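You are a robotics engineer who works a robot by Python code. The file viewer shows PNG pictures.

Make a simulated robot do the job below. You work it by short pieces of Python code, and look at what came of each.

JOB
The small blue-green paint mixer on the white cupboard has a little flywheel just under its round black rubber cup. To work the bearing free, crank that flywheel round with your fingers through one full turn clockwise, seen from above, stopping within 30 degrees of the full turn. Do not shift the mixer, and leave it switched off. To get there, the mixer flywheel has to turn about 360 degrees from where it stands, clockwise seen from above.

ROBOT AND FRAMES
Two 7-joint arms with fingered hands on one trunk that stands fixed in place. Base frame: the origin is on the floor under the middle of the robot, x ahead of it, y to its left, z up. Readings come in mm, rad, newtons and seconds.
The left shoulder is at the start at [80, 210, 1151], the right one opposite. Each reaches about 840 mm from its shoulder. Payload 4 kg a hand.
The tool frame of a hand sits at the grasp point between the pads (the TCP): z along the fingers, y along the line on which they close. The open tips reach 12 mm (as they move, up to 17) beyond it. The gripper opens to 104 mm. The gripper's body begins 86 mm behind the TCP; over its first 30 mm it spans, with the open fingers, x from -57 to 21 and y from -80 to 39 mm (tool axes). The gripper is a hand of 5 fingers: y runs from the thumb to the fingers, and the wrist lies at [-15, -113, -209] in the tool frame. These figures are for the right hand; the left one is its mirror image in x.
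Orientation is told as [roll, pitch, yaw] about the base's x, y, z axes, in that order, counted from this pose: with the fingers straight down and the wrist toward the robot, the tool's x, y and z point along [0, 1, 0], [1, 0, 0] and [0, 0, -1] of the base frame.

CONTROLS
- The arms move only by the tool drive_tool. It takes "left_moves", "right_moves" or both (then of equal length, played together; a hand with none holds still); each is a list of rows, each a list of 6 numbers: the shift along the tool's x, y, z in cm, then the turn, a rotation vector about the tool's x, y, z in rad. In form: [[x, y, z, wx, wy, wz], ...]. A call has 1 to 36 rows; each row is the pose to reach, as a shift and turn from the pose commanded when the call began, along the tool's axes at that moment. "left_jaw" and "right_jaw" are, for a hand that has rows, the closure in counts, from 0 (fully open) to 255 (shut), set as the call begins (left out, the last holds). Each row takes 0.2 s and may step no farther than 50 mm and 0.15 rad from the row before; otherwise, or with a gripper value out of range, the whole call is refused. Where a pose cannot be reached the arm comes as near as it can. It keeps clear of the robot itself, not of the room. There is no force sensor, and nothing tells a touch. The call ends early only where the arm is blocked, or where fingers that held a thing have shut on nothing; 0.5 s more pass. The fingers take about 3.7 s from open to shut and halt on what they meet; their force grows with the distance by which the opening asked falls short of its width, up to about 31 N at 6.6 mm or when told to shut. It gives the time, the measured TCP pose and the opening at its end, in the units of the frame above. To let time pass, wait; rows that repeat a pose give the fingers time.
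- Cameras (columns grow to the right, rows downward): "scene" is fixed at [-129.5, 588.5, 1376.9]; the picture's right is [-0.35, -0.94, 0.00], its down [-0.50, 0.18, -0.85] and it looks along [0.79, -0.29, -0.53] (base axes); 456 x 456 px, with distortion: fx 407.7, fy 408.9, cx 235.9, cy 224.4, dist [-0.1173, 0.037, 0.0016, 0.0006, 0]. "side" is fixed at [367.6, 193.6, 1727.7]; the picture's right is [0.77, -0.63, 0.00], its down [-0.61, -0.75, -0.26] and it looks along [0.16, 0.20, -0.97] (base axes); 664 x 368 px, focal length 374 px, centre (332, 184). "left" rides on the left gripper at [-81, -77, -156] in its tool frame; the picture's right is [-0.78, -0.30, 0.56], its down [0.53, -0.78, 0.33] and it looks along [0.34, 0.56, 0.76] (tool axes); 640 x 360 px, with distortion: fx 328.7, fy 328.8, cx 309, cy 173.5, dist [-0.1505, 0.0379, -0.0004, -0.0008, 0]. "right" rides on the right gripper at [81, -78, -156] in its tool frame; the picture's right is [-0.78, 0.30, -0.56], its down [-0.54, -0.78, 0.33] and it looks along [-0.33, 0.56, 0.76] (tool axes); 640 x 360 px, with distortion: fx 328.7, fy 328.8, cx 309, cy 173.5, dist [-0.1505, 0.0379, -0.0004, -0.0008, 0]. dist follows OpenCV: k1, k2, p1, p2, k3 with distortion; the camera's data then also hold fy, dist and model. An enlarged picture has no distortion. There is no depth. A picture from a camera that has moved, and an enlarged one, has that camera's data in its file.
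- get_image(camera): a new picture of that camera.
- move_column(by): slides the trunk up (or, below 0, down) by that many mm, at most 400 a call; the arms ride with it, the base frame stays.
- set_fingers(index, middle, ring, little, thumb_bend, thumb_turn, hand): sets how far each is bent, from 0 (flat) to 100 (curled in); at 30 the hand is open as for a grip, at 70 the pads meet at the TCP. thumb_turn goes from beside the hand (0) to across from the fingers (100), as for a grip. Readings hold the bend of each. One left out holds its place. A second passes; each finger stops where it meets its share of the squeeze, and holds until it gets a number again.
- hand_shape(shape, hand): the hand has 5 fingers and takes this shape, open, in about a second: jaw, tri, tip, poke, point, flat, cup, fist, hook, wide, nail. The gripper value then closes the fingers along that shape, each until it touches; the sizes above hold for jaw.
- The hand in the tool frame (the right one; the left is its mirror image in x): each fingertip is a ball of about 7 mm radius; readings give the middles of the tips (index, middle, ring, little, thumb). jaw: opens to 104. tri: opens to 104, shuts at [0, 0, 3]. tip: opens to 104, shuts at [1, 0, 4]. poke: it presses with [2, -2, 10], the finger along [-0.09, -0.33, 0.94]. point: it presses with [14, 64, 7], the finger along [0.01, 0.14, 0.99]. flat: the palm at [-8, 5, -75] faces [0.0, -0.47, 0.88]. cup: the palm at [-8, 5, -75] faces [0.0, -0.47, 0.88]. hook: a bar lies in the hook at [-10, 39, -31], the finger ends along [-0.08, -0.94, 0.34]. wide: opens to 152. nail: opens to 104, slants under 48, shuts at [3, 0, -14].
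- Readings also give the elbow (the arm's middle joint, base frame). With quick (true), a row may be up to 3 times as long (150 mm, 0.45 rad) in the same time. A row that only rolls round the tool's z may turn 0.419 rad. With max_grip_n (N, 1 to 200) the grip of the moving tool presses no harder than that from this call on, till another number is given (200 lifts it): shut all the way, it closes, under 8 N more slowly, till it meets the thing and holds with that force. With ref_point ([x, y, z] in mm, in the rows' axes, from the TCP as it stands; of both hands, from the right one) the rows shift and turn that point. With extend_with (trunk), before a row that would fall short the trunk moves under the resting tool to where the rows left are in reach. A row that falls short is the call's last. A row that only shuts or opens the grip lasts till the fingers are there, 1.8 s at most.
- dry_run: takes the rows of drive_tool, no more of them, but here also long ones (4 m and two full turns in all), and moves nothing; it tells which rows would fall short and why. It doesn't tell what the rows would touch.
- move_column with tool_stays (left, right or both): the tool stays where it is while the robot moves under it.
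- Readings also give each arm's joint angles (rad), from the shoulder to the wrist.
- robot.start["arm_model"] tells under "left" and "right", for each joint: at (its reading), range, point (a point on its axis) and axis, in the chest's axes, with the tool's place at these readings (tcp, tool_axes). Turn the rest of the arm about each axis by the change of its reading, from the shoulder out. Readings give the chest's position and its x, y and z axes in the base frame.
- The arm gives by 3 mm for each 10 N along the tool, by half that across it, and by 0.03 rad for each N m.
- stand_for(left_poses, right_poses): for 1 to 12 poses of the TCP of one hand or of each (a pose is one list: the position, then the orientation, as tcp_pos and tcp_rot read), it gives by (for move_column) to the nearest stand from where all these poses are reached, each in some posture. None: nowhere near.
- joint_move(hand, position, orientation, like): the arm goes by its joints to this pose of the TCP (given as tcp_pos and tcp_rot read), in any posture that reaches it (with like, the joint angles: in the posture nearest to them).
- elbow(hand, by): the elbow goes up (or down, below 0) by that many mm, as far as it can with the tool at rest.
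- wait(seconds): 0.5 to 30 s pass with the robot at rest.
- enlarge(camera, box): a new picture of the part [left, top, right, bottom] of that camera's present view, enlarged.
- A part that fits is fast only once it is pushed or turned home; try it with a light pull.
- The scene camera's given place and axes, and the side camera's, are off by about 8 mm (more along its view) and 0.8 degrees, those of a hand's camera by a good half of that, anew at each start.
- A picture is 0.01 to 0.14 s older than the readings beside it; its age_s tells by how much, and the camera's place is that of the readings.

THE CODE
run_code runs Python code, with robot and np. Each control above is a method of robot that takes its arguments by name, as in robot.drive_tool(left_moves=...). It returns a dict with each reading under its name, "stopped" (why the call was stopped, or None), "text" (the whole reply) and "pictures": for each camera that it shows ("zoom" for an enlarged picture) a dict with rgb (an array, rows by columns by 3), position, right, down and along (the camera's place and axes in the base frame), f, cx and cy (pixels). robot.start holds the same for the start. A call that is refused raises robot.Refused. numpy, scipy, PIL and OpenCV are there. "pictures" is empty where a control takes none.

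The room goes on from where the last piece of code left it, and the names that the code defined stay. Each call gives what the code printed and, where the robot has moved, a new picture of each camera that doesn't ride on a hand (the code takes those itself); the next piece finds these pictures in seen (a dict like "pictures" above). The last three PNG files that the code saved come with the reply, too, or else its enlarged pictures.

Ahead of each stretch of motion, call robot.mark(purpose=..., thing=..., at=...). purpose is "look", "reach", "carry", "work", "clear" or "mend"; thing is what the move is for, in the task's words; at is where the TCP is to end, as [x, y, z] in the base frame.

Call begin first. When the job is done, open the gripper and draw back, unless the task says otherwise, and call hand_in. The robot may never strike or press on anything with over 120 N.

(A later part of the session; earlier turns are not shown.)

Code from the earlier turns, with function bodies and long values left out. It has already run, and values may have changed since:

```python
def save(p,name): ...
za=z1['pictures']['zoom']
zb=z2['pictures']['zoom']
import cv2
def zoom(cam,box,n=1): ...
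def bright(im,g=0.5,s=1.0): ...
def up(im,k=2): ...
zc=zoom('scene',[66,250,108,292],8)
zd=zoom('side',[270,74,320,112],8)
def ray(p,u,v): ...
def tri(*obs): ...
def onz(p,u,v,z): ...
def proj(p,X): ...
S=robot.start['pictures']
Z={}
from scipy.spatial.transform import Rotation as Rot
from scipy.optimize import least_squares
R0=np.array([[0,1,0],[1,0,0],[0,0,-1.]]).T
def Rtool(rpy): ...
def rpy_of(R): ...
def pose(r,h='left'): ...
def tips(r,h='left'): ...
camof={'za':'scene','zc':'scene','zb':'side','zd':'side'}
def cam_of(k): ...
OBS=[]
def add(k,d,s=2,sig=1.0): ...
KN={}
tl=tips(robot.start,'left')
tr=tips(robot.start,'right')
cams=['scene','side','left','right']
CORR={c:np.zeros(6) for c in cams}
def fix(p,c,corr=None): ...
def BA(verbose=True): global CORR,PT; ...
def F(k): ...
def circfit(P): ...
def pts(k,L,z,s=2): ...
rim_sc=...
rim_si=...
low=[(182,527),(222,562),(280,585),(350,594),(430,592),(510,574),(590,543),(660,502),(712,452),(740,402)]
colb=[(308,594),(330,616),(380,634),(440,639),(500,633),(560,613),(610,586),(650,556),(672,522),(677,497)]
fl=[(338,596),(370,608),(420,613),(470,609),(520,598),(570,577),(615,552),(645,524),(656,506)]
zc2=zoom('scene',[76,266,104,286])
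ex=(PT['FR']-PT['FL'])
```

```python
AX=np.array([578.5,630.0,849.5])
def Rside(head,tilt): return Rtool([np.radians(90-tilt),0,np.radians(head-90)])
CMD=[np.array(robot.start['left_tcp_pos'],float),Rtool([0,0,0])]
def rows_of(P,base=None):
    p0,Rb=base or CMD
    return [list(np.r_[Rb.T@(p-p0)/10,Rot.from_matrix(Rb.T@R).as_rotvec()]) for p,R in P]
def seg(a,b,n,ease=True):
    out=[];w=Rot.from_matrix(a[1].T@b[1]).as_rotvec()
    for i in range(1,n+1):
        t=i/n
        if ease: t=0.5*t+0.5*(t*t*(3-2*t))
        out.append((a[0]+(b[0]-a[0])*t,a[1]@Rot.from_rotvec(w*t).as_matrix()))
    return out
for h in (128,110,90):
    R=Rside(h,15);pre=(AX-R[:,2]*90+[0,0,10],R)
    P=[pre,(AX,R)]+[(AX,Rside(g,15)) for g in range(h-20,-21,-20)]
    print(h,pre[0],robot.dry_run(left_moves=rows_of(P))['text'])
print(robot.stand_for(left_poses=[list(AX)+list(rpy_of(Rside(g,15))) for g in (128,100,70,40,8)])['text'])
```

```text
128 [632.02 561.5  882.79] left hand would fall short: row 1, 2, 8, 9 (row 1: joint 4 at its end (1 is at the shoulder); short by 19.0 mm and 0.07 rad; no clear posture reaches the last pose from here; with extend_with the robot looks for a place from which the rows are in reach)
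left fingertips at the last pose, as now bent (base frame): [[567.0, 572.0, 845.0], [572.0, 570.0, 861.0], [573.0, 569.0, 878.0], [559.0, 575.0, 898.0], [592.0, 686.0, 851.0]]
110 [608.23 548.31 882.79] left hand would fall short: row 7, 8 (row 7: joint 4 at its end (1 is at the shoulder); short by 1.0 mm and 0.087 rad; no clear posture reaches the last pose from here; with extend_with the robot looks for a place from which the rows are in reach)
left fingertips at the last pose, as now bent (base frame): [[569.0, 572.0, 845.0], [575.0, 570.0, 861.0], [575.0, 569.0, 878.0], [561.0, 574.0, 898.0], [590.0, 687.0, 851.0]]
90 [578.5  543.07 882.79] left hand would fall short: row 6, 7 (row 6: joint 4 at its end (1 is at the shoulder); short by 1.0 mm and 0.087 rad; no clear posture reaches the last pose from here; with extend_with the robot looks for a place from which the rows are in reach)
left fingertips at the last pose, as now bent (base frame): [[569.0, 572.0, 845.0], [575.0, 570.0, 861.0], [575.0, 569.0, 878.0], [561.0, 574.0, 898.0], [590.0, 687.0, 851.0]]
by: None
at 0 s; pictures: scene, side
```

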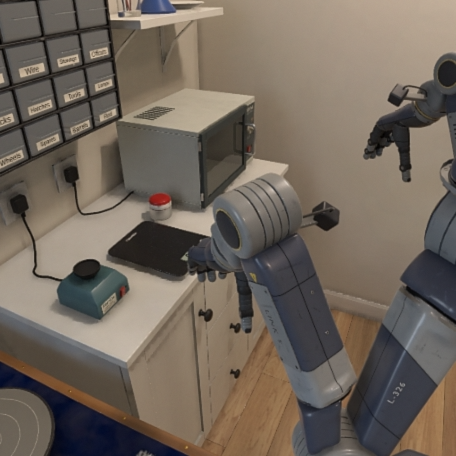

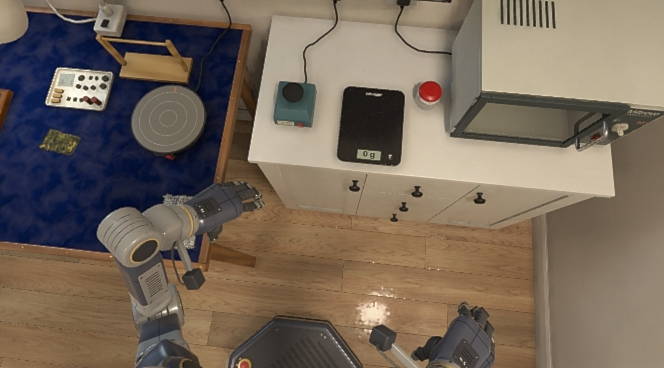

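```python
Z['sc_full']=S['scene'];Z['si_full']=S['side']
for z in (650,700,750,800):
    print(z,'side edge',onz(F('si_full'),209,270,z),onz(F('si_full'),252,26,z),'scene edge',onz(F('sc_full'),0,352,z),onz(F('sc_full'),198,447,z))
print('scale corners',[pts('si_scale',[q],797)[0] for q in [(285,668),(785,718),(343,84),(822,128)]])
Z['si_lcam']=zoom('side',[90,170,280,300]); save(up(Z['si_lcam']['rgb']),'a.png')
Z['sc_lcam']=zoom('scene',[285,185,355,255]); save(up(Z['sc_lcam']['rgb']),'b.png')
print(proj(F('si_lcam'),F('l0_k')['position'])*2,proj(F('sc_lcam'),F('l0_k')['position'])*2, Z['si_lcam']['f'],Z['sc_lcam']['f'])
R=Rside(85,20);LOOK=(AX-R[:,2]*120-[0,0,14],R);print(LOOK[0],LOOK[0]+R@[-81,-77,-156])
P=seg(CMD,LOOK,14);print(robot.dry_run(left_moves=rows_of(P))['text'])
```

```text
650 side edge [107.9  448.14 650.  ] [ 672.73 1018.74  650.  ] scene edge [617.47 865.49 650.  ] [253.69 499.42 650.  ]
700 side edge [119.91 436.44 700.  ] [658.57 980.61 700.  ] scene edge [565.52 846.13 700.  ] [226.78 505.26 700.  ]
750 side edge [131.93 424.74 750.  ] [644.42 942.48 750.  ] scene edge [513.58 826.76 750.  ] [199.87 511.09 750.  ]
800 side edge [143.94 413.05 800.  ] [630.27 904.35 800.  ] scene edge [461.63 807.4  800.  ] [172.97 516.92 800.  ]
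scale corners [array([561.22, 434.36, 797.  ]), array([678.77, 315.39, 797.  ]), array([714.45, 589.34, 797.  ]), array([833.3, 469.1, 797. ])]
[[764.2  589.83]] [[439.57 555.11]] 1060.1 2610.4
[568.67 517.67 876.54] [476.77 350.74 853.78]
every row is in reach
left fingertips at the last pose, as now bent (base frame): [[626.0, 512.0, 871.0], [628.0, 519.0, 887.0], [629.0, 521.0, 904.0], [625.0, 509.0, 925.0], [510.0, 524.0, 877.0]]
at 0 s; pictures: scene, side, a.png, b.png
```

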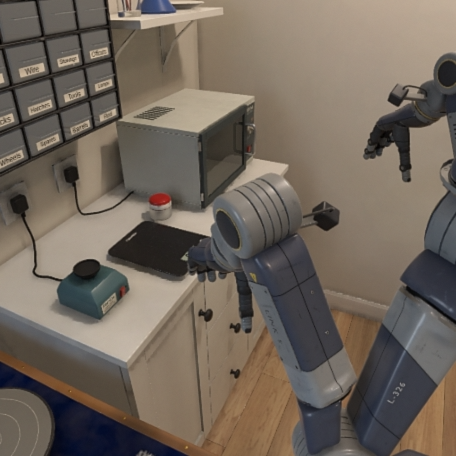

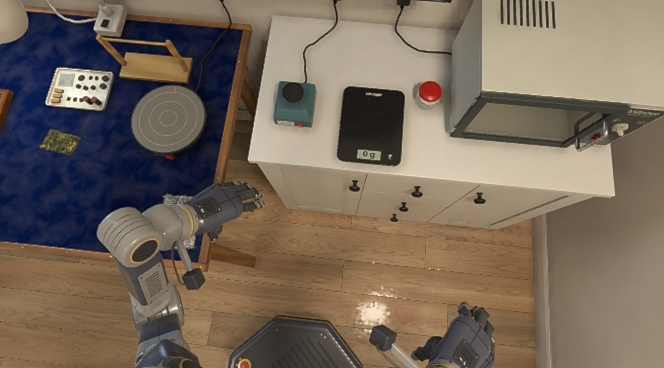

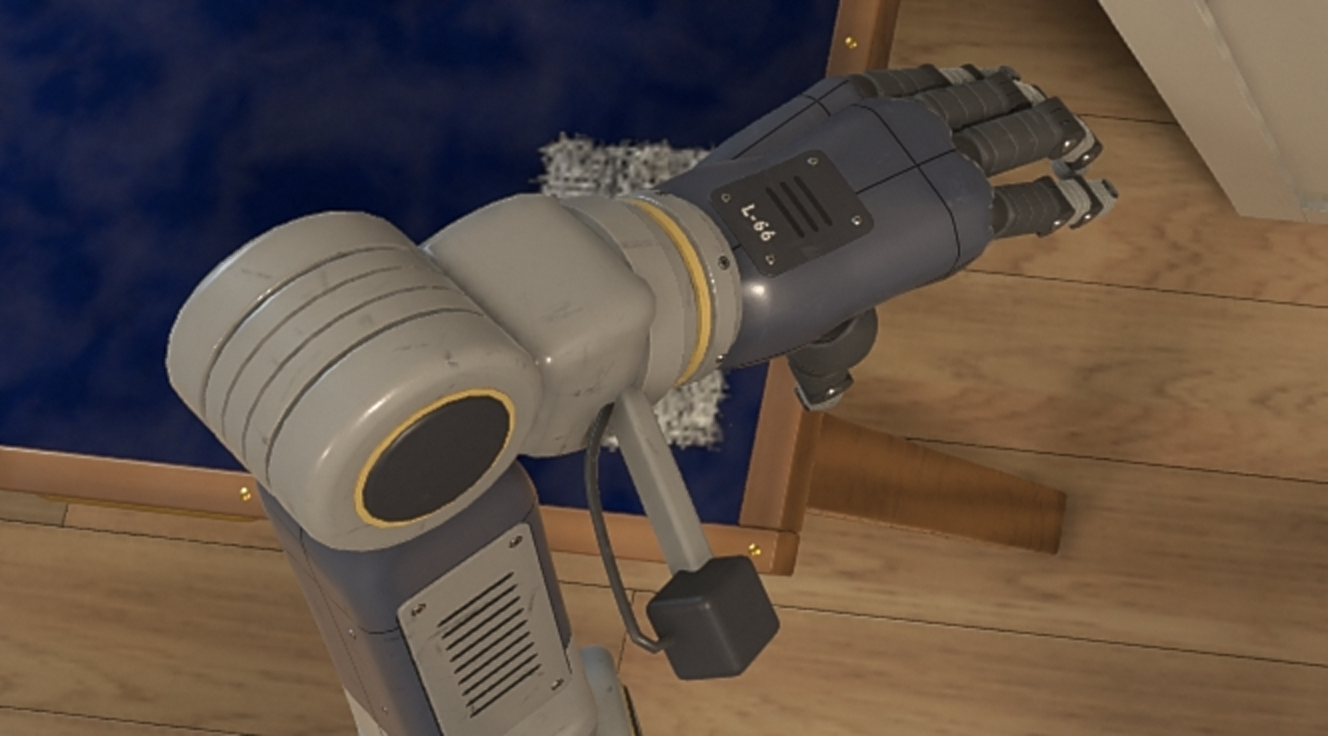

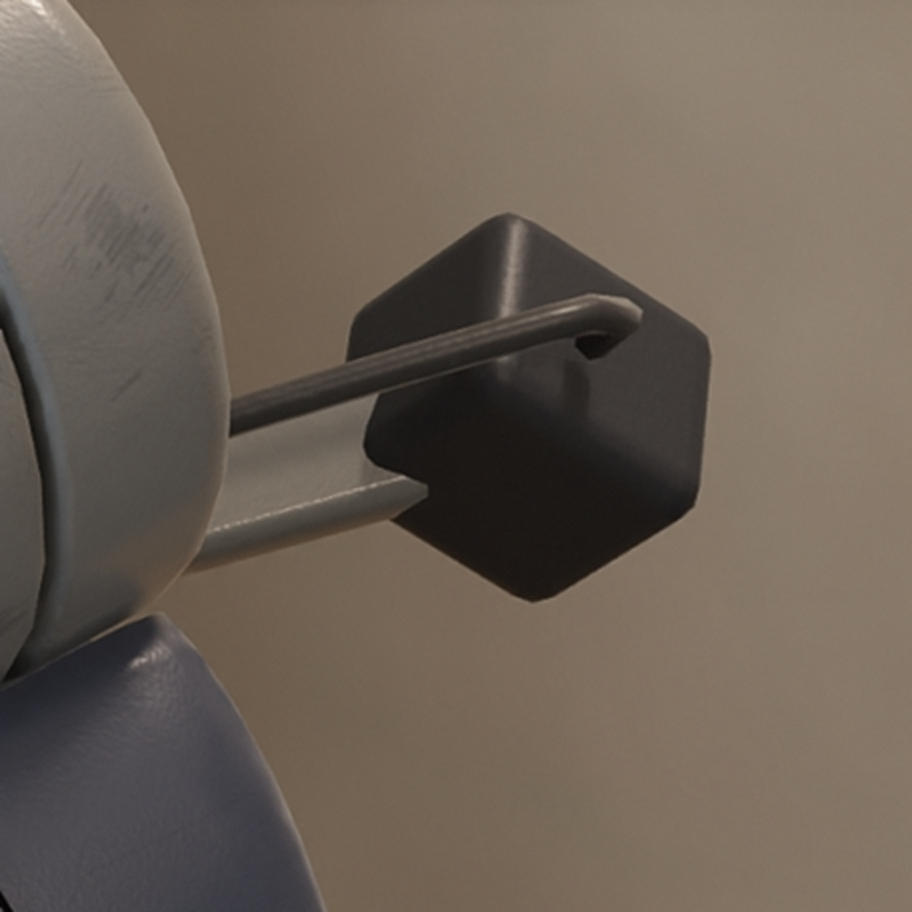

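```python
def go(P,jaw=None,**kw):
    global CMD,last
    a=dict(left_moves=rows_of(P),**kw)
    if jaw is not None: a['left_jaw']=jaw
    last=robot.drive_tool(**a)
    CMD=[P[-1][0].copy(),P[-1][1].copy()]
    p,R=pose(last)
    print('stopped',last['stopped'],'t',last['time'],'pos',p,'err',p-CMD[0],np.degrees(Rot.from_matrix(R@CMD[1].T).as_rotvec()),'gap',last['left_finger_gap'])
    return last
robot.mark(purpose='reach',thing='mixer flywheel',at=[float(v) for v in LOOK[0]])
r=go(P);print(r['text'])
RD={'l1':r}
Z['l1_full']=robot.get_image(camera='left')['pictures']['left'];save(Z['l1_full'],'a.png')
def zoomat(key,cam,X,w):
    full=robot.get_image(camera=cam)['pictures'][cam]
    u,v=proj(fix(full,cam),X)[0];H,W=full['rgb'].shape[:2];h=w*H/W
    u=np.clip(u,w/2,W-w/2);v=np.clip(v,h/2,H-h/2)
    Z[key]=zoom(cam,[int(u-w/2),int(v-h/2),int(u+w/2),int(v+h/2)]);return Z[key]
save(up(bright(zoomat('l1_a','left',AX-[0,0,30],240)['avg'],0.7,1.2)),'b.png')
save(up(bright(zoomat('l1_b','left',AX,90)['avg'],0.6,1.4)),'c.png')
```

```text
stopped None t 3.4 pos [569.6 518.7 876.7] err [0.93 1.03 0.16] [-0.16 -0.04  0.13] gap 103.9
time: 3.4
left_tcp_pos: [569.6, 518.7, 876.7]
left_tcp_rot: [1.219, -0.001, -0.085]
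left_finger_gap: 103.9
left_shape: jaw
left_bend: [30.0, 30.0, 30.0, 30.0, 30.0, 97.0]
left_fingertips: [[-6.4, 58.2, 2.7], [10.7, 59.4, 4.0], [27.8, 60.1, 0.0], [43.0, 57.3, -18.5], [1.0, -59.1, 1.3]]
left_joint angles: [1.115, 0.682, -1.237, 1.452, -0.515, -0.997, -0.112]
left_elbow: [144.3, 383.4, 912.2]
right_tcp_pos: [453.5, 22.5, 1046.4]
right_tcp_rot: [-0.002, 0.001, 0.0]
right_finger_gap: 103.5
right_shape: jaw
right_bend: [30.0, 30.0, 30.0, 30.0, 30.0, 97.0]
right_fingertips: [[5.4, 58.3, 3.5], [-11.0, 59.4, 3.4], [-27.9, 59.0, -0.5], [-43.7, 57.7, -18.8], [-0.5, -58.7, 1.6]]
right_joint angles: [-0.993, 1.045, 0.368, 1.758, -0.82, -2.014, 0.063]
right_elbow: [213.1, 4.3, 986.4]
left joints allow a turn about the tool's z of: [2.443, -2.094]
trunk travel left (down, up): [-526.0, 314.0]
chest position: [2.5, 2.8, 1150.0]
chest axes: [[1.0, 0.0, -0.0022], [0.0, 1.0, -0.0015], [0.0022, 0.0015, 1.0]]
at 3 s; pictures: scene, side, a.png, b.png, c.png
```

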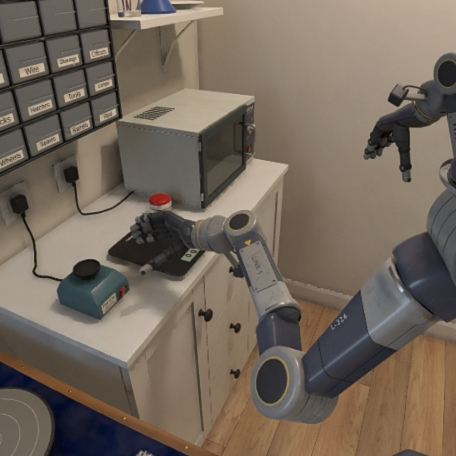

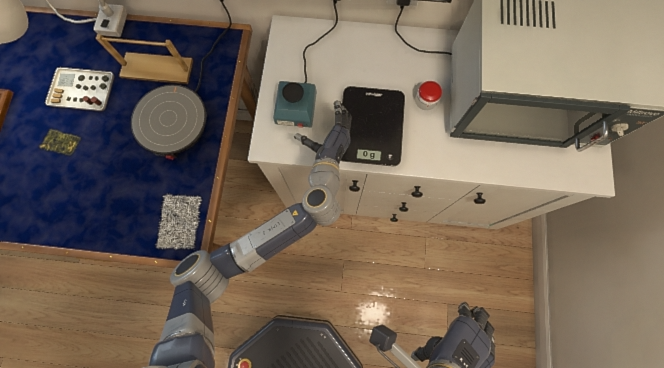

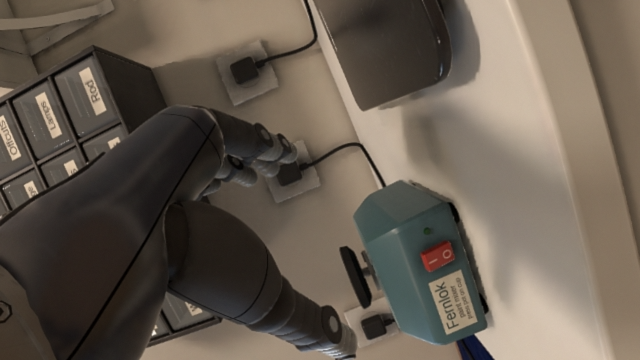

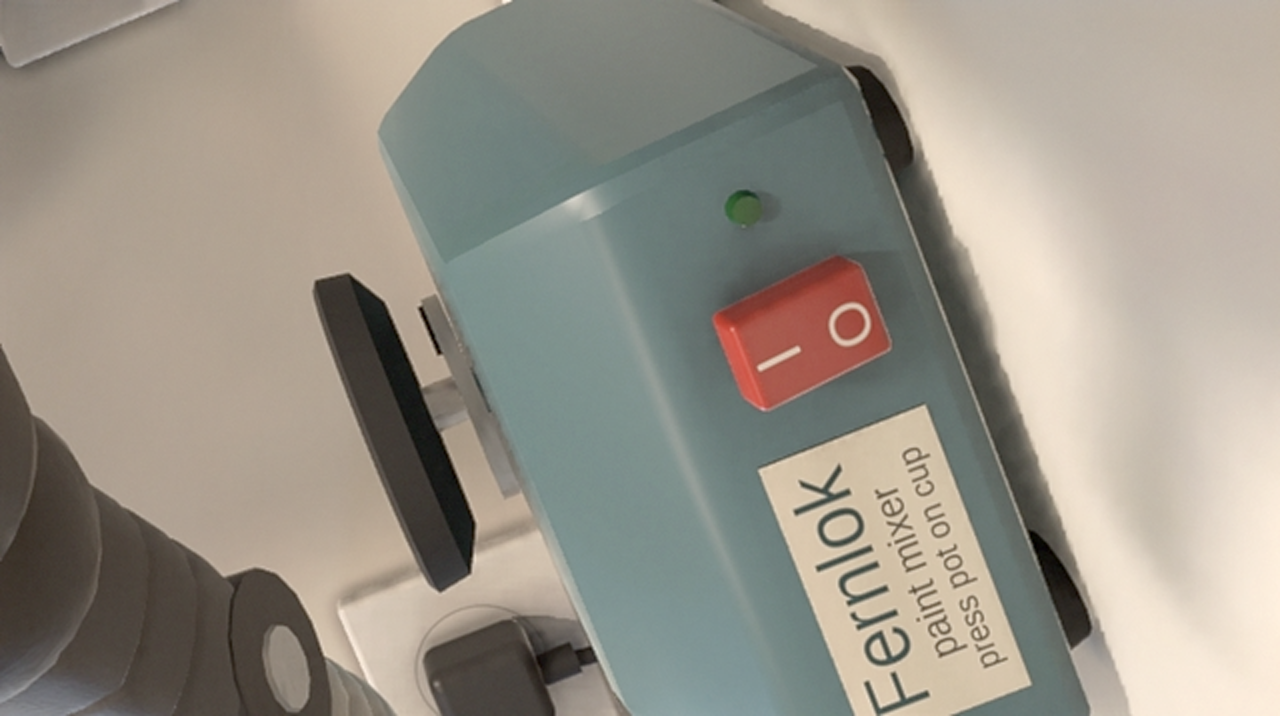

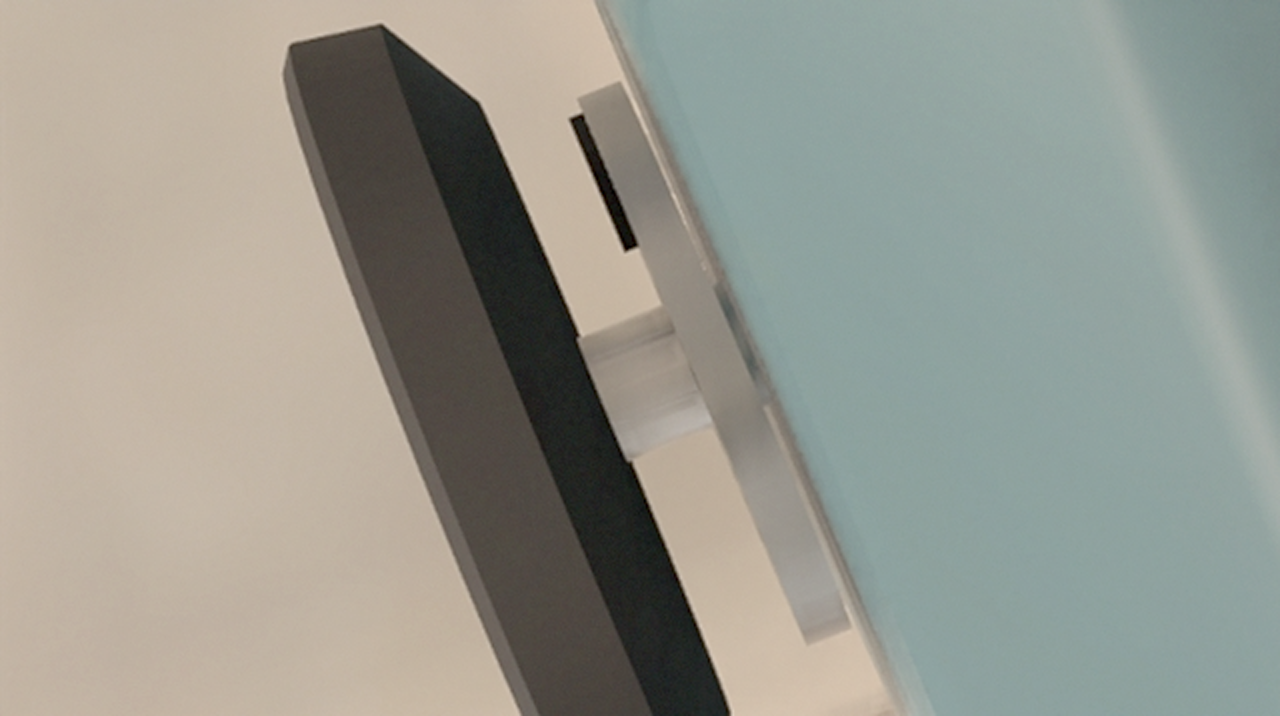

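```python
add('l1_a',dict(TL=(857,722),TR=(758,468),BR=(927,404),BL=(1031,685),led=(744,208),FR=(443,262)),2,1.5)
OBS[:]=[o for o in OBS if not(o[0]=='l1_a' and o[1]=='TL')]
t1=tips(RD['l1'])
save(up(bright(zoomat('sc_f1','scene',(t1[0]+t1[4])/2,76)['avg'],0.7,1.2)),'a.png')
save(up(bright(zoomat('si_f1','side',(t1[0]+t1[4])/2,110)['avg'],0.7,1.2)),'b.png')
Z['l1_c']=zoom('left',[200,0,520,180]);save(up(bright(Z['l1_c']['avg'],0.7,1.2)),'c.png')
BA()
print(proj(F('sc_f1'),t1)*2,proj(F('si_f1'),t1)*2,proj(F('l1_c'),t1)*2,F('l1_c')['position'])
```

```text
scene [ 7.16  2.04 -5.71] [-0.19  1.    0.02]
side [-3.27 -2.25 -0.8 ] [-0.46 -0.67  0.05]
left [ 2.31 -1.25  5.9 ] [-0.15  0.24  0.09]
right [-0.6   0.3  -8.97] [ 0.1   0.08 -0.21]
BL [505.57 615.77 791.05] [2.28 1.8  1.64]
BR [536.77 584.88 790.76] [2.29 1.8  1.58]
FL [522.1  629.9  842.45] [2.38 1.78 1.84]
FR [577.02 574.81 842.32] [2.28 1.66 1.53]
H [749.35 529.61 795.85] [3.14 2.07 2.27]
T [678.11 356.56 799.28] [2.9  1.57 2.02]
TL [505.76 615.82 815.76] [2.31 1.75 1.76]
TR [536.85 583.92 814.78] [2.26 1.74 1.56]
cc [382.34 590.37 778.15] [2.37 1.61 2.3 ]
dBL [606.69 405.67 796.83] [2.6  1.59 1.91]
dBR [649.24 362.73 796.81] [2.77 1.56 1.95]
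dTL [623.93 422.42 796.85] [2.64 1.54 1.91]
dTR [666.07 379.76 797.48] [2.81 1.54 1.97]
j1 [619.57 367.63 526.48] [3.68 2.13 4.12]
j2 [617.75 366.42 298.59] [4.63 2.77 6.72]
j3 [840.2  147.8  522.51] [6.67 2.46 6.37]
j4 [838.69 148.07 292.02] [ 8.    3.05 10.41]
k1 [579.77 372.75 637.77] [3.02 1.81 2.87]
k2 [710.72 241.01 643.04] [3.79 1.83 3.43]
k3 [709.95 240.17 414.48] [4.68 2.33 5.67]
k4 [709.39 239.66 186.1 ] [5.74 2.92 8.8 ]
k5 [842.24 109.16 637.12] [5.79 2.33 7.4 ]
led [561.77 559.78 803.97] [2.29 1.73 1.52]
red [846.12 395.23 801.56] [3.72 1.95 2.68]
scr [720.18 567.45 795.42] [3.02 2.11 2.2 ]
rms 0.3205529930968806 []
[[449.19 292.02]
 [399.62 225.1 ]
 [375.58 145.93]
 [430.34  48.79]
 [496.4  640.01]] [[905.1  237.95]
 [890.25 174.94]
 [886.87 125.74]
 [909.79 130.91]
 [422.89 520.48]] [[ 342.13  631.63]
 [ 276.68  679.34]
 [ 196.88  717.51]
 [  69.78  741.67]
 [ 529.48 1337.22]] [480.67 355.73 849.99]
at 3 s; pictures: a.png, b.png, c.png
```

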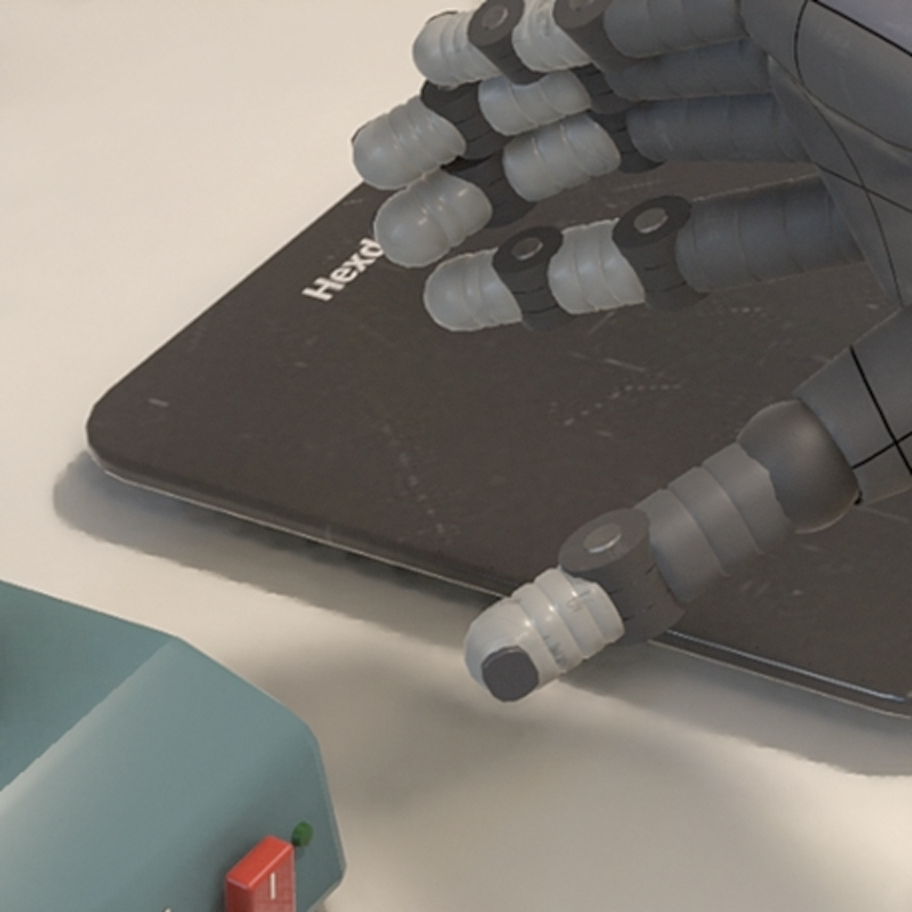

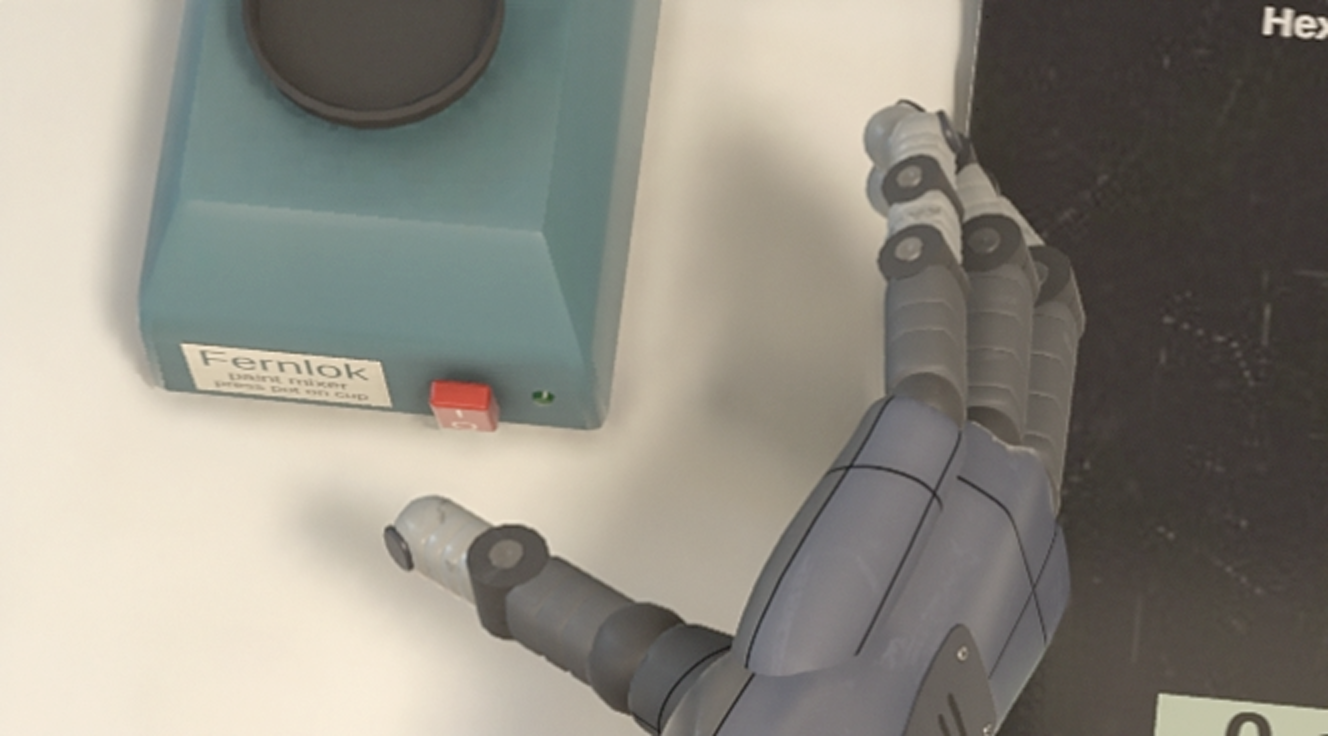

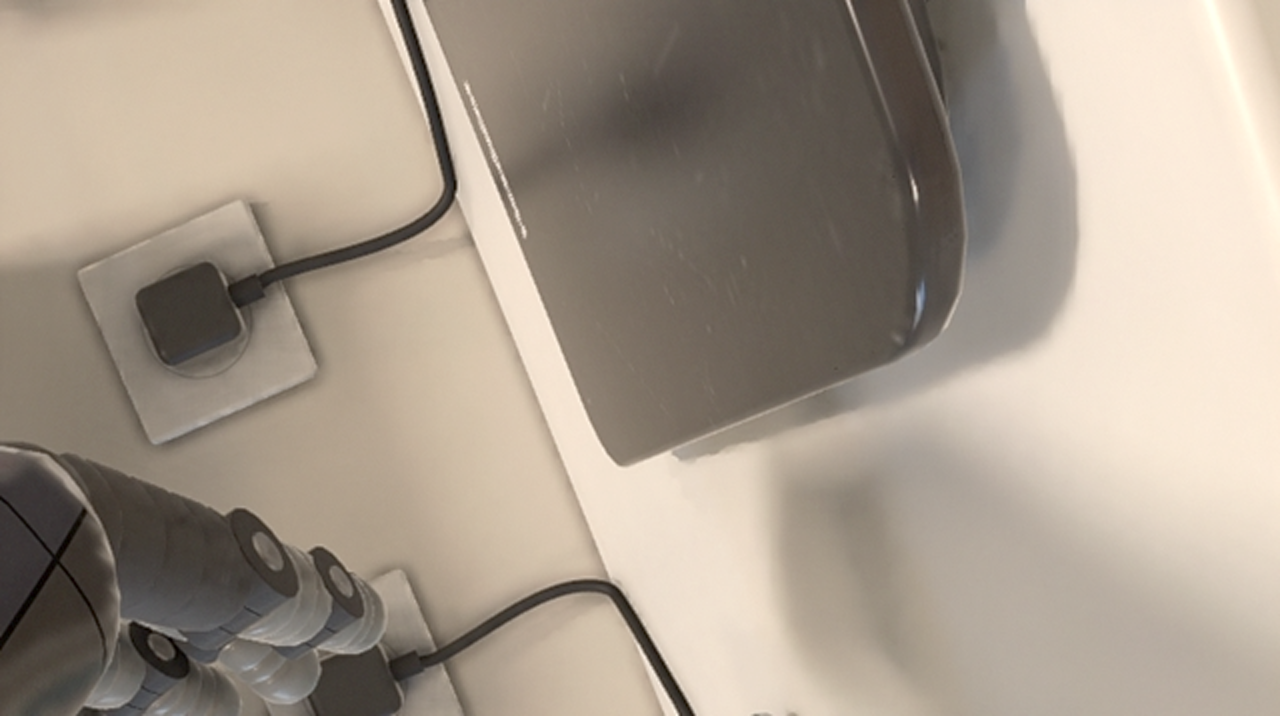

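```python
KN.update(l1i=t1[0],l1m=t1[1],l1r=t1[2],l1l=t1[3],l1t=t1[4])
add('sc_f1',dict(l1i=(461,294),l1m=(413,228),l1r=(390,152),l1l=(446,50),l1t=(510,649)),2,3)
add('si_f1',dict(l1t=(430,534)),2,3)
add('l1_c',dict(l1i=(350,614),l1m=(283,668)),2,3)
BA(False);print(CORR,PT['FR'],PT['FL'],PT['cc'],F('l1_b')['position'])
for z in (862,863,864,865): print(z,circfit(pts('zc',rim_sc,z))[0],circfit(pts('zd',rim_si,z))[0])
def onplane(k,u,v,C,s=2):
    f=F(k);o,d=ray(f,(u+.5)/s-.5,(v+.5)/s-.5);n=np.r_[C[:2]-o[:2],0];n/=np.linalg.norm(n)
    X=o+d*((C-o)@n)/(d@n);return np.array([(X-C)@np.array([n[1],-n[0],0]),X[2]])
C=np.array([578,630.5,850])
for n,q in dict(flyTR=(579,97),flyTL=(807,644),flyBR=(620,82),flyBL=(850,628),stemR=(664,306),stemL=(713,427),stemTR=(577,339),stemTL=(627,461),shR=(718,285),shL=(768,403),markR=(569,119),markL=(625,252),cupLowR=(482,104),cupMidR=(383,24),cupTopR=(291,44),cupTop2=(284,73),hous=(594,0),hous2=(880,690)).items(): print(n,onplane('l1_b',*q,C))
for n,q in dict(cupTopL=(441,591),cupMidL=(472,570),cupLowL=(476,529),cupTopR=(316,279),cupMidR=(349,273),cupLowR=(384,302)).items(): print(n,onplane('l1_a',*q,C))
for z in (843,844,845): print('flybot',z,circfit(pts('zc',colb,z))[0])
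for z in (846,847,848): print('flytop',z,circfit(pts('zc',fl,z))[0])
for z in (857,858,859): print('low',z,circfit(pts('zc',low,z))[0])
def rect(k,C,w=40,z0=835,z1=875,s=14,g=0.6,m=1.4):
    f=F(k);n=np.r_[C[:2]-f['position'][:2],0];n/=np.linalg.norm(n);e=np.array([n[1],-n[0],0])
    U,V=np.meshgrid(np.arange(-w,w,1/s),np.arange(z1,z0,-1/s))
    X=np.r_[C[:2],0]+U[...,None]*e+V[...,None]*[0,0,1]
    q=proj(f,X.reshape(-1,3)).reshape(U.shape+(2,)).astype(np.float32)
    return bright(cv2.remap(f['rgb'],q[...,0],q[...,1],cv2.INTER_CUBIC),g,m)
zoomat('l1_d','left',AX,130)
save(rect('l1_d',C),'a.png')
```

```text
{'scene': array([10.13,  1.08, -9.06, -0.  ,  0.01,  0.  ]), 'side': array([-3.87, -1.26, -3.37, -0.01, -0.01, -0.  ]), 'left': array([ 1.92,  0.85,  5.15, -0.  ,  0.  ,  0.  ]), 'right': array([-1.2 ,  0.27, -9.76,  0.  ,  0.  , -0.  ])} [576.44 577.17 844.02] [521.21 632.31 844.07] [381.33 592.52 779.17] [478.78 356.22 851.12]
862 [581.07 633.35  28.13] [577.49 634.68  27.93]
863 [579.68 633.25  28.08] [577.24 634.17  27.9 ]
864 [578.29 633.15  28.03] [577.   633.67  27.87]
865 [576.89 633.05  27.97] [576.75 633.16  27.84]
flyTR [ 15.67 849.27]
flyTL [-20.21 849.53]
flyBR [ 15.58 846.42]
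flyBL [-20.27 846.66]
stemR [  1.65 849.5 ]
stemL [ -6.25 849.64]
stemTR [  1.77 855.49]
stemTL [ -6.23 855.54]
shR [  1.61 845.77]
shL [ -6.15 845.81]
markR [ 14.63 850.44]
markL [  5.63 850.46]
cupLowR [ 17.58 855.31]
cupMidR [ 24.71 859.33]
cupTopR [ 25.76 865.49]
cupTop2 [ 24.19 866.64]
hous [ 21.02 845.87]
hous2 [-24.24 846.46]
cupTopL [-29.88 865.51]
cupMidL [-28.61 859.27]
cupLowL [-22.86 855.95]
cupTopR [ 25.98 865.35]
cupMidR [ 24.75 859.38]
cupLowR [ 17.73 855.54]
flybot 843 [580.8  633.13  18.34]
flybot 844 [579.46 633.03  18.31]
flybot 845 [578.12 632.94  18.28]
flytop 846 [581.36 633.33  18.28]
flytop 847 [580.01 633.23  18.24]
flytop 848 [578.66 633.14  18.21]
low 857 [580.17 633.64  27.52]
low 858 [578.79 633.54  27.47]
low 859 [577.41 633.44  27.42]
at 3 s; pictures: a.png
```

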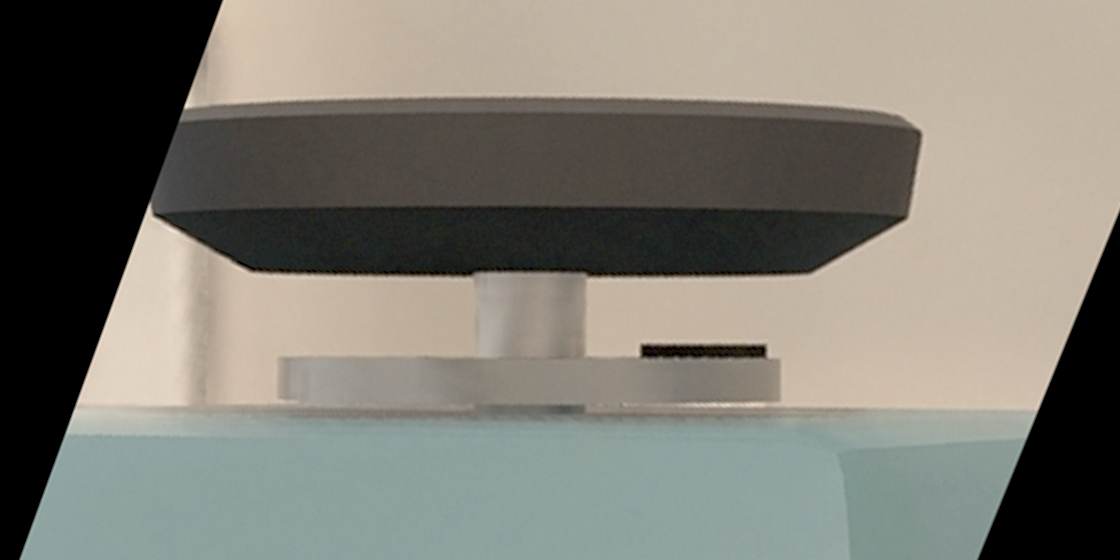

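```python
tr=tips(last,'right')
def show(key,cam,X,w,name,g=0.7,m=1.2,k=2):
    z=zoomat(key,cam,X,w);save(up(bright(z['avg'],g,m),k),name);f=F(key)
    print(key,'px/mm',k*f['f']/((X-f['position'])@f['along']))
show('sc_f2','scene',t1[:4].mean(0),36,'a.png')
show('sc_f3','scene',tr[:4].mean(0)+[0,0,10],40,'b.png')
show('si_f2','side',t1[3]+[-8,-10,0],50,'c.png')
print(proj(F('sc_f2'),t1)*2,proj(F('sc_f3'),tr)*2,proj(F('si_f2'),t1)*2)
```

```text
sc_f2 px/mm 11.421323187193261
sc_f3 px/mm 10.130191274340998
si_f2 px/mm 11.159104918123905
[[ 535.56  717.85]
 [ 430.49  576.81]
 [ 379.2   409.87]
 [ 493.98  204.68]
 [ 633.44 1453.28]] [[ 236.81  667.26]
 [ 367.66  639.42]
 [ 517.82  580.99]
 [ 693.28  390.57]
 [1111.29 1123.87]] [[ 656.41  488.29]
 [ 624.55  351.39]
 [ 617.56  244.52]
 [ 667.48  255.71]
 [-391.95 1099.18]]
at 3 s; pictures: a.png, b.png, c.png
```

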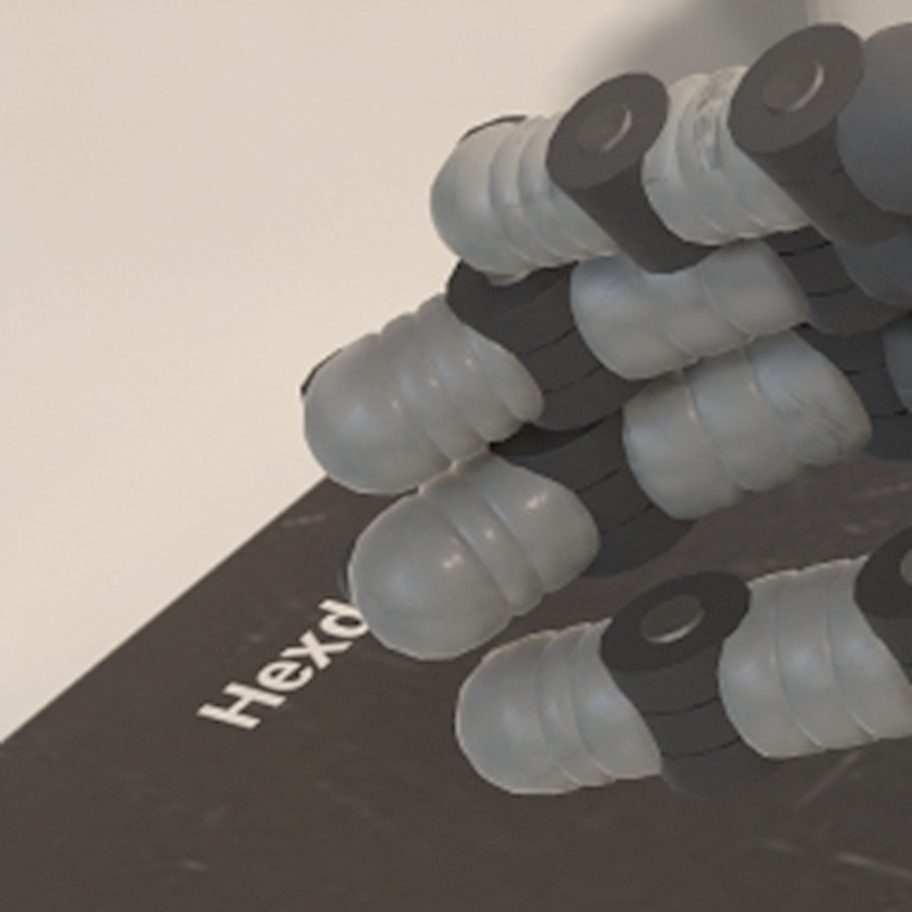

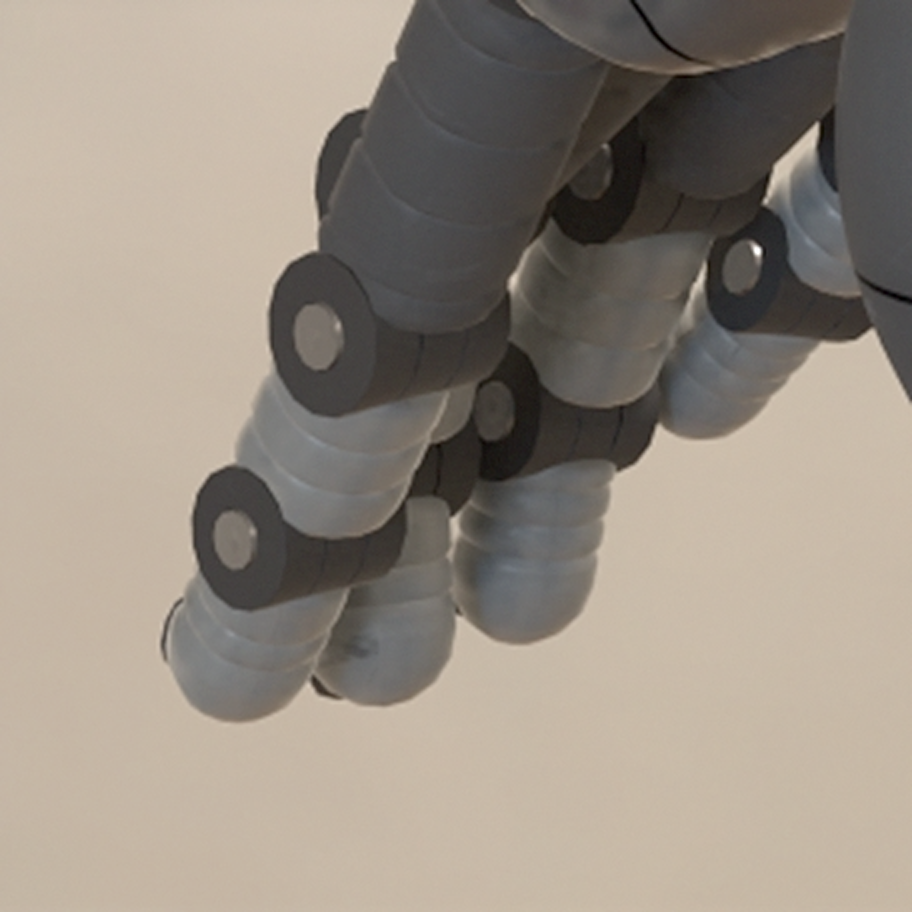

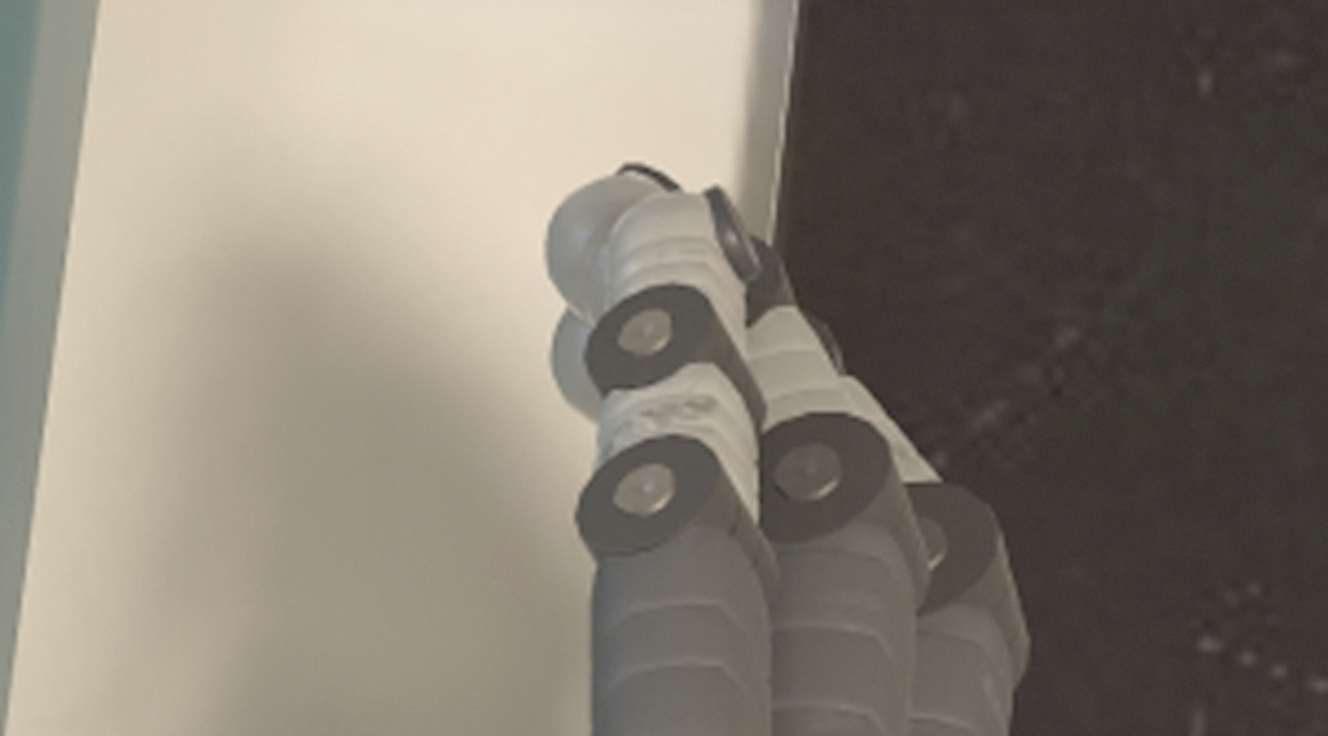

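```python
p1,R1=pose(RD['l1'])
def T1(X): return R1.T@(X-p1)
def o2(k,u,v,s=2): return (F(k),(u+.5)/s-.5,(v+.5)/s-.5)
def onx(k,u,v,x,P=(p1,R1)):
    o,d=ray(*o2(k,u,v));o=P[1].T@(o-P[0]);d=P[1].T@d;return o+d*(x-o[0])/d[0]
for n,a,b in [('lDIP',('sc_f2',604,130),('si_f2',645,330)),('lPIP',('sc_f2',793,86),('si_f2',644,488)),('tIP',('sc_f1',603,540),('si_f1',506,552)),('tMCP',('sc_f1',798,465),('si_f1',642,657))]:
    X,e=tri(o2(*a),o2(*b));print(n,T1(X),e)
for x in (-6,-8,-10):
    print(x,'iDIP',onx('sc_f1',528,249,x+8.5),onx('l1_c',340,581,x-8.5),'iPIP',onx('sc_f1',651,220,x+9),onx('l1_c',266,551,x-9))
print('lMCP',onx('si_f1',928,412,47),'rPIP',onx('si_f2',808,470,37),'rMCP',onx('si_f1',988,445,28))
fl1=F('l1_b');print('cam in tool',T1(fl1['position']))
# housing top outline
print([pts('zb',[q],844.6,1)[0] for q in [(233,227),(399,241),(417,88),(252,73)]])
print([pts('zb',[q],820,1)[0] for q in [(211,283),(428,298),(446,95),(243,77)]])
```

```text
lDIP [ 50.31  48.26 -31.41] [np.float64(0.17894577679540857), np.float64(0.17894577679528695)]
lPIP [ 52.49  37.42 -48.89] [np.float64(0.14336471039314017), np.float64(0.14336471039294169)]
tIP [  6.54 -51.55 -19.37] [np.float64(0.28805911892950625), np.float64(0.2880591189294598)]
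tMCP [ -3.72 -41.7  -52.28] [np.float64(0.2553351505338495), np.float64(0.25533515053404504)]
-6 iDIP [  2.5   48.83 -14.3 ] [-14.5   54.12 -11.83] iPIP [  3.    38.94 -38.4 ] [-15.    47.91 -33.62]
-8 iDIP [  0.5   52.06 -13.63] [-16.5   50.27 -15.91] iPIP [  1.    42.12 -37.84] [-17.    44.21 -37.09]
-10 iDIP [ -1.5   55.28 -12.97] [-18.5   46.41 -20.  ] iPIP [ -1.    45.31 -37.28] [-19.    40.51 -40.55]
lMCP [ 47.    20.14 -80.61] rPIP [ 37.    54.94 -43.43] rMCP [ 28.    30.29 -79.58]
cam in tool [ -82.38  -76.73 -150.43]
[array([521.07, 631.2 , 844.6 ]), array([576.41, 576.66, 844.6 ]), array([631.63, 633.4 , 844.6 ]), array([575.99, 689.37, 844.6 ])]
[array([499.91, 626.67, 820.  ]), array([574.79, 555.38, 820.  ]), array([647.58, 633.61, 820.  ]), array([577.14, 704.1 , 820.  ])]
at 3 s; pictures: none, as the robot has not moved
```

```python
C=np.array([576.6,632.8,844.7])
def cyl(az,r,h): return C+[r*np.cos(np.radians(az)),r*np.sin(np.radians(az)),h]
def tocyl(X):
    d=np.atleast_2d(X)-C;return np.c_[np.degrees(np.arctan2(d[:,1],d[:,0]))%360,np.hypot(d[:,0],d[:,1]),d[:,2]]
TI=np.array([-6.4,58.2,2.7])
def at(X,R,T): return (X-R@T,R)
Rw=Rside(90,27)
tgt=at(cyl(275,40,10),Rw,TI)
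robot.mark(purpose='reach',thing='mixer flywheel',at=[float(v) for v in tgt[0]])
r=robot.set_fingers(middle=90,ring=90,little=90,hand='left');print(r['left_bend'],r['left_fingertips'])
r=go(seg(CMD,tgt,7));print(r['left_bend'],r['left_fingertips']);RD['l2']=r
print(tocyl(tips(r)))
def look(n,i=0,w=150):
    RD['l%d'%n]=last
    Z['l%d_full'%n]=robot.get_image(camera='left')['pictures']['left']
    X=tips(last)[i]
    zoomat('l%d_d'%n,'left',C+[0,0,8],w);save(rect('l%d_d'%n,C,w=44),'a.png')
    print('cam',tocyl(F('l%d_d'%n)['position']))
    show('sc_%d'%n,'scene',(C+X)/2+[0,0,5],44,'b.png')
    show('si_%d'%n,'side',(C+X)/2+[0,0,5],80,'c.png')
look(2,w=220)
```

```text
[30.0, 87.0, 84.0, 81.0, 30.0, 97.0] [[-6.4, 58.2, 2.7], [8.7, -16.0, -32.3], [23.3, -18.8, -29.1], [35.0, -13.9, -28.4], [0.1, -59.9, 1.7]]
stopped None t 7.5 pos [520.  595.  863.5] err [-1.89  1.55  1.87] [-0.15  0.   -0.11] gap 103.1
[30.0, 90.0, 90.0, 90.0, 30.0, 97.0] [[-6.4, 58.2, 2.7], [9.3, -14.3, -39.7], [23.3, -17.6, -43.9], [34.2, -15.1, -48.9], [0.1, -59.9, 1.7]]
[[272.38  38.47  11.87]
 [224.14  98.88  45.19]
 [221.72  99.48  59.56]
 [222.47  97.28  71.54]
 [197.23 121.97  18.11]]
cam [[238.11 247.1   15.31]]
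sc_2 px/mm 9.600444612205878
si_2 px/mm 6.349793566097781
at 8 s; pictures: scene, side, a.png, b.png, c.png
```

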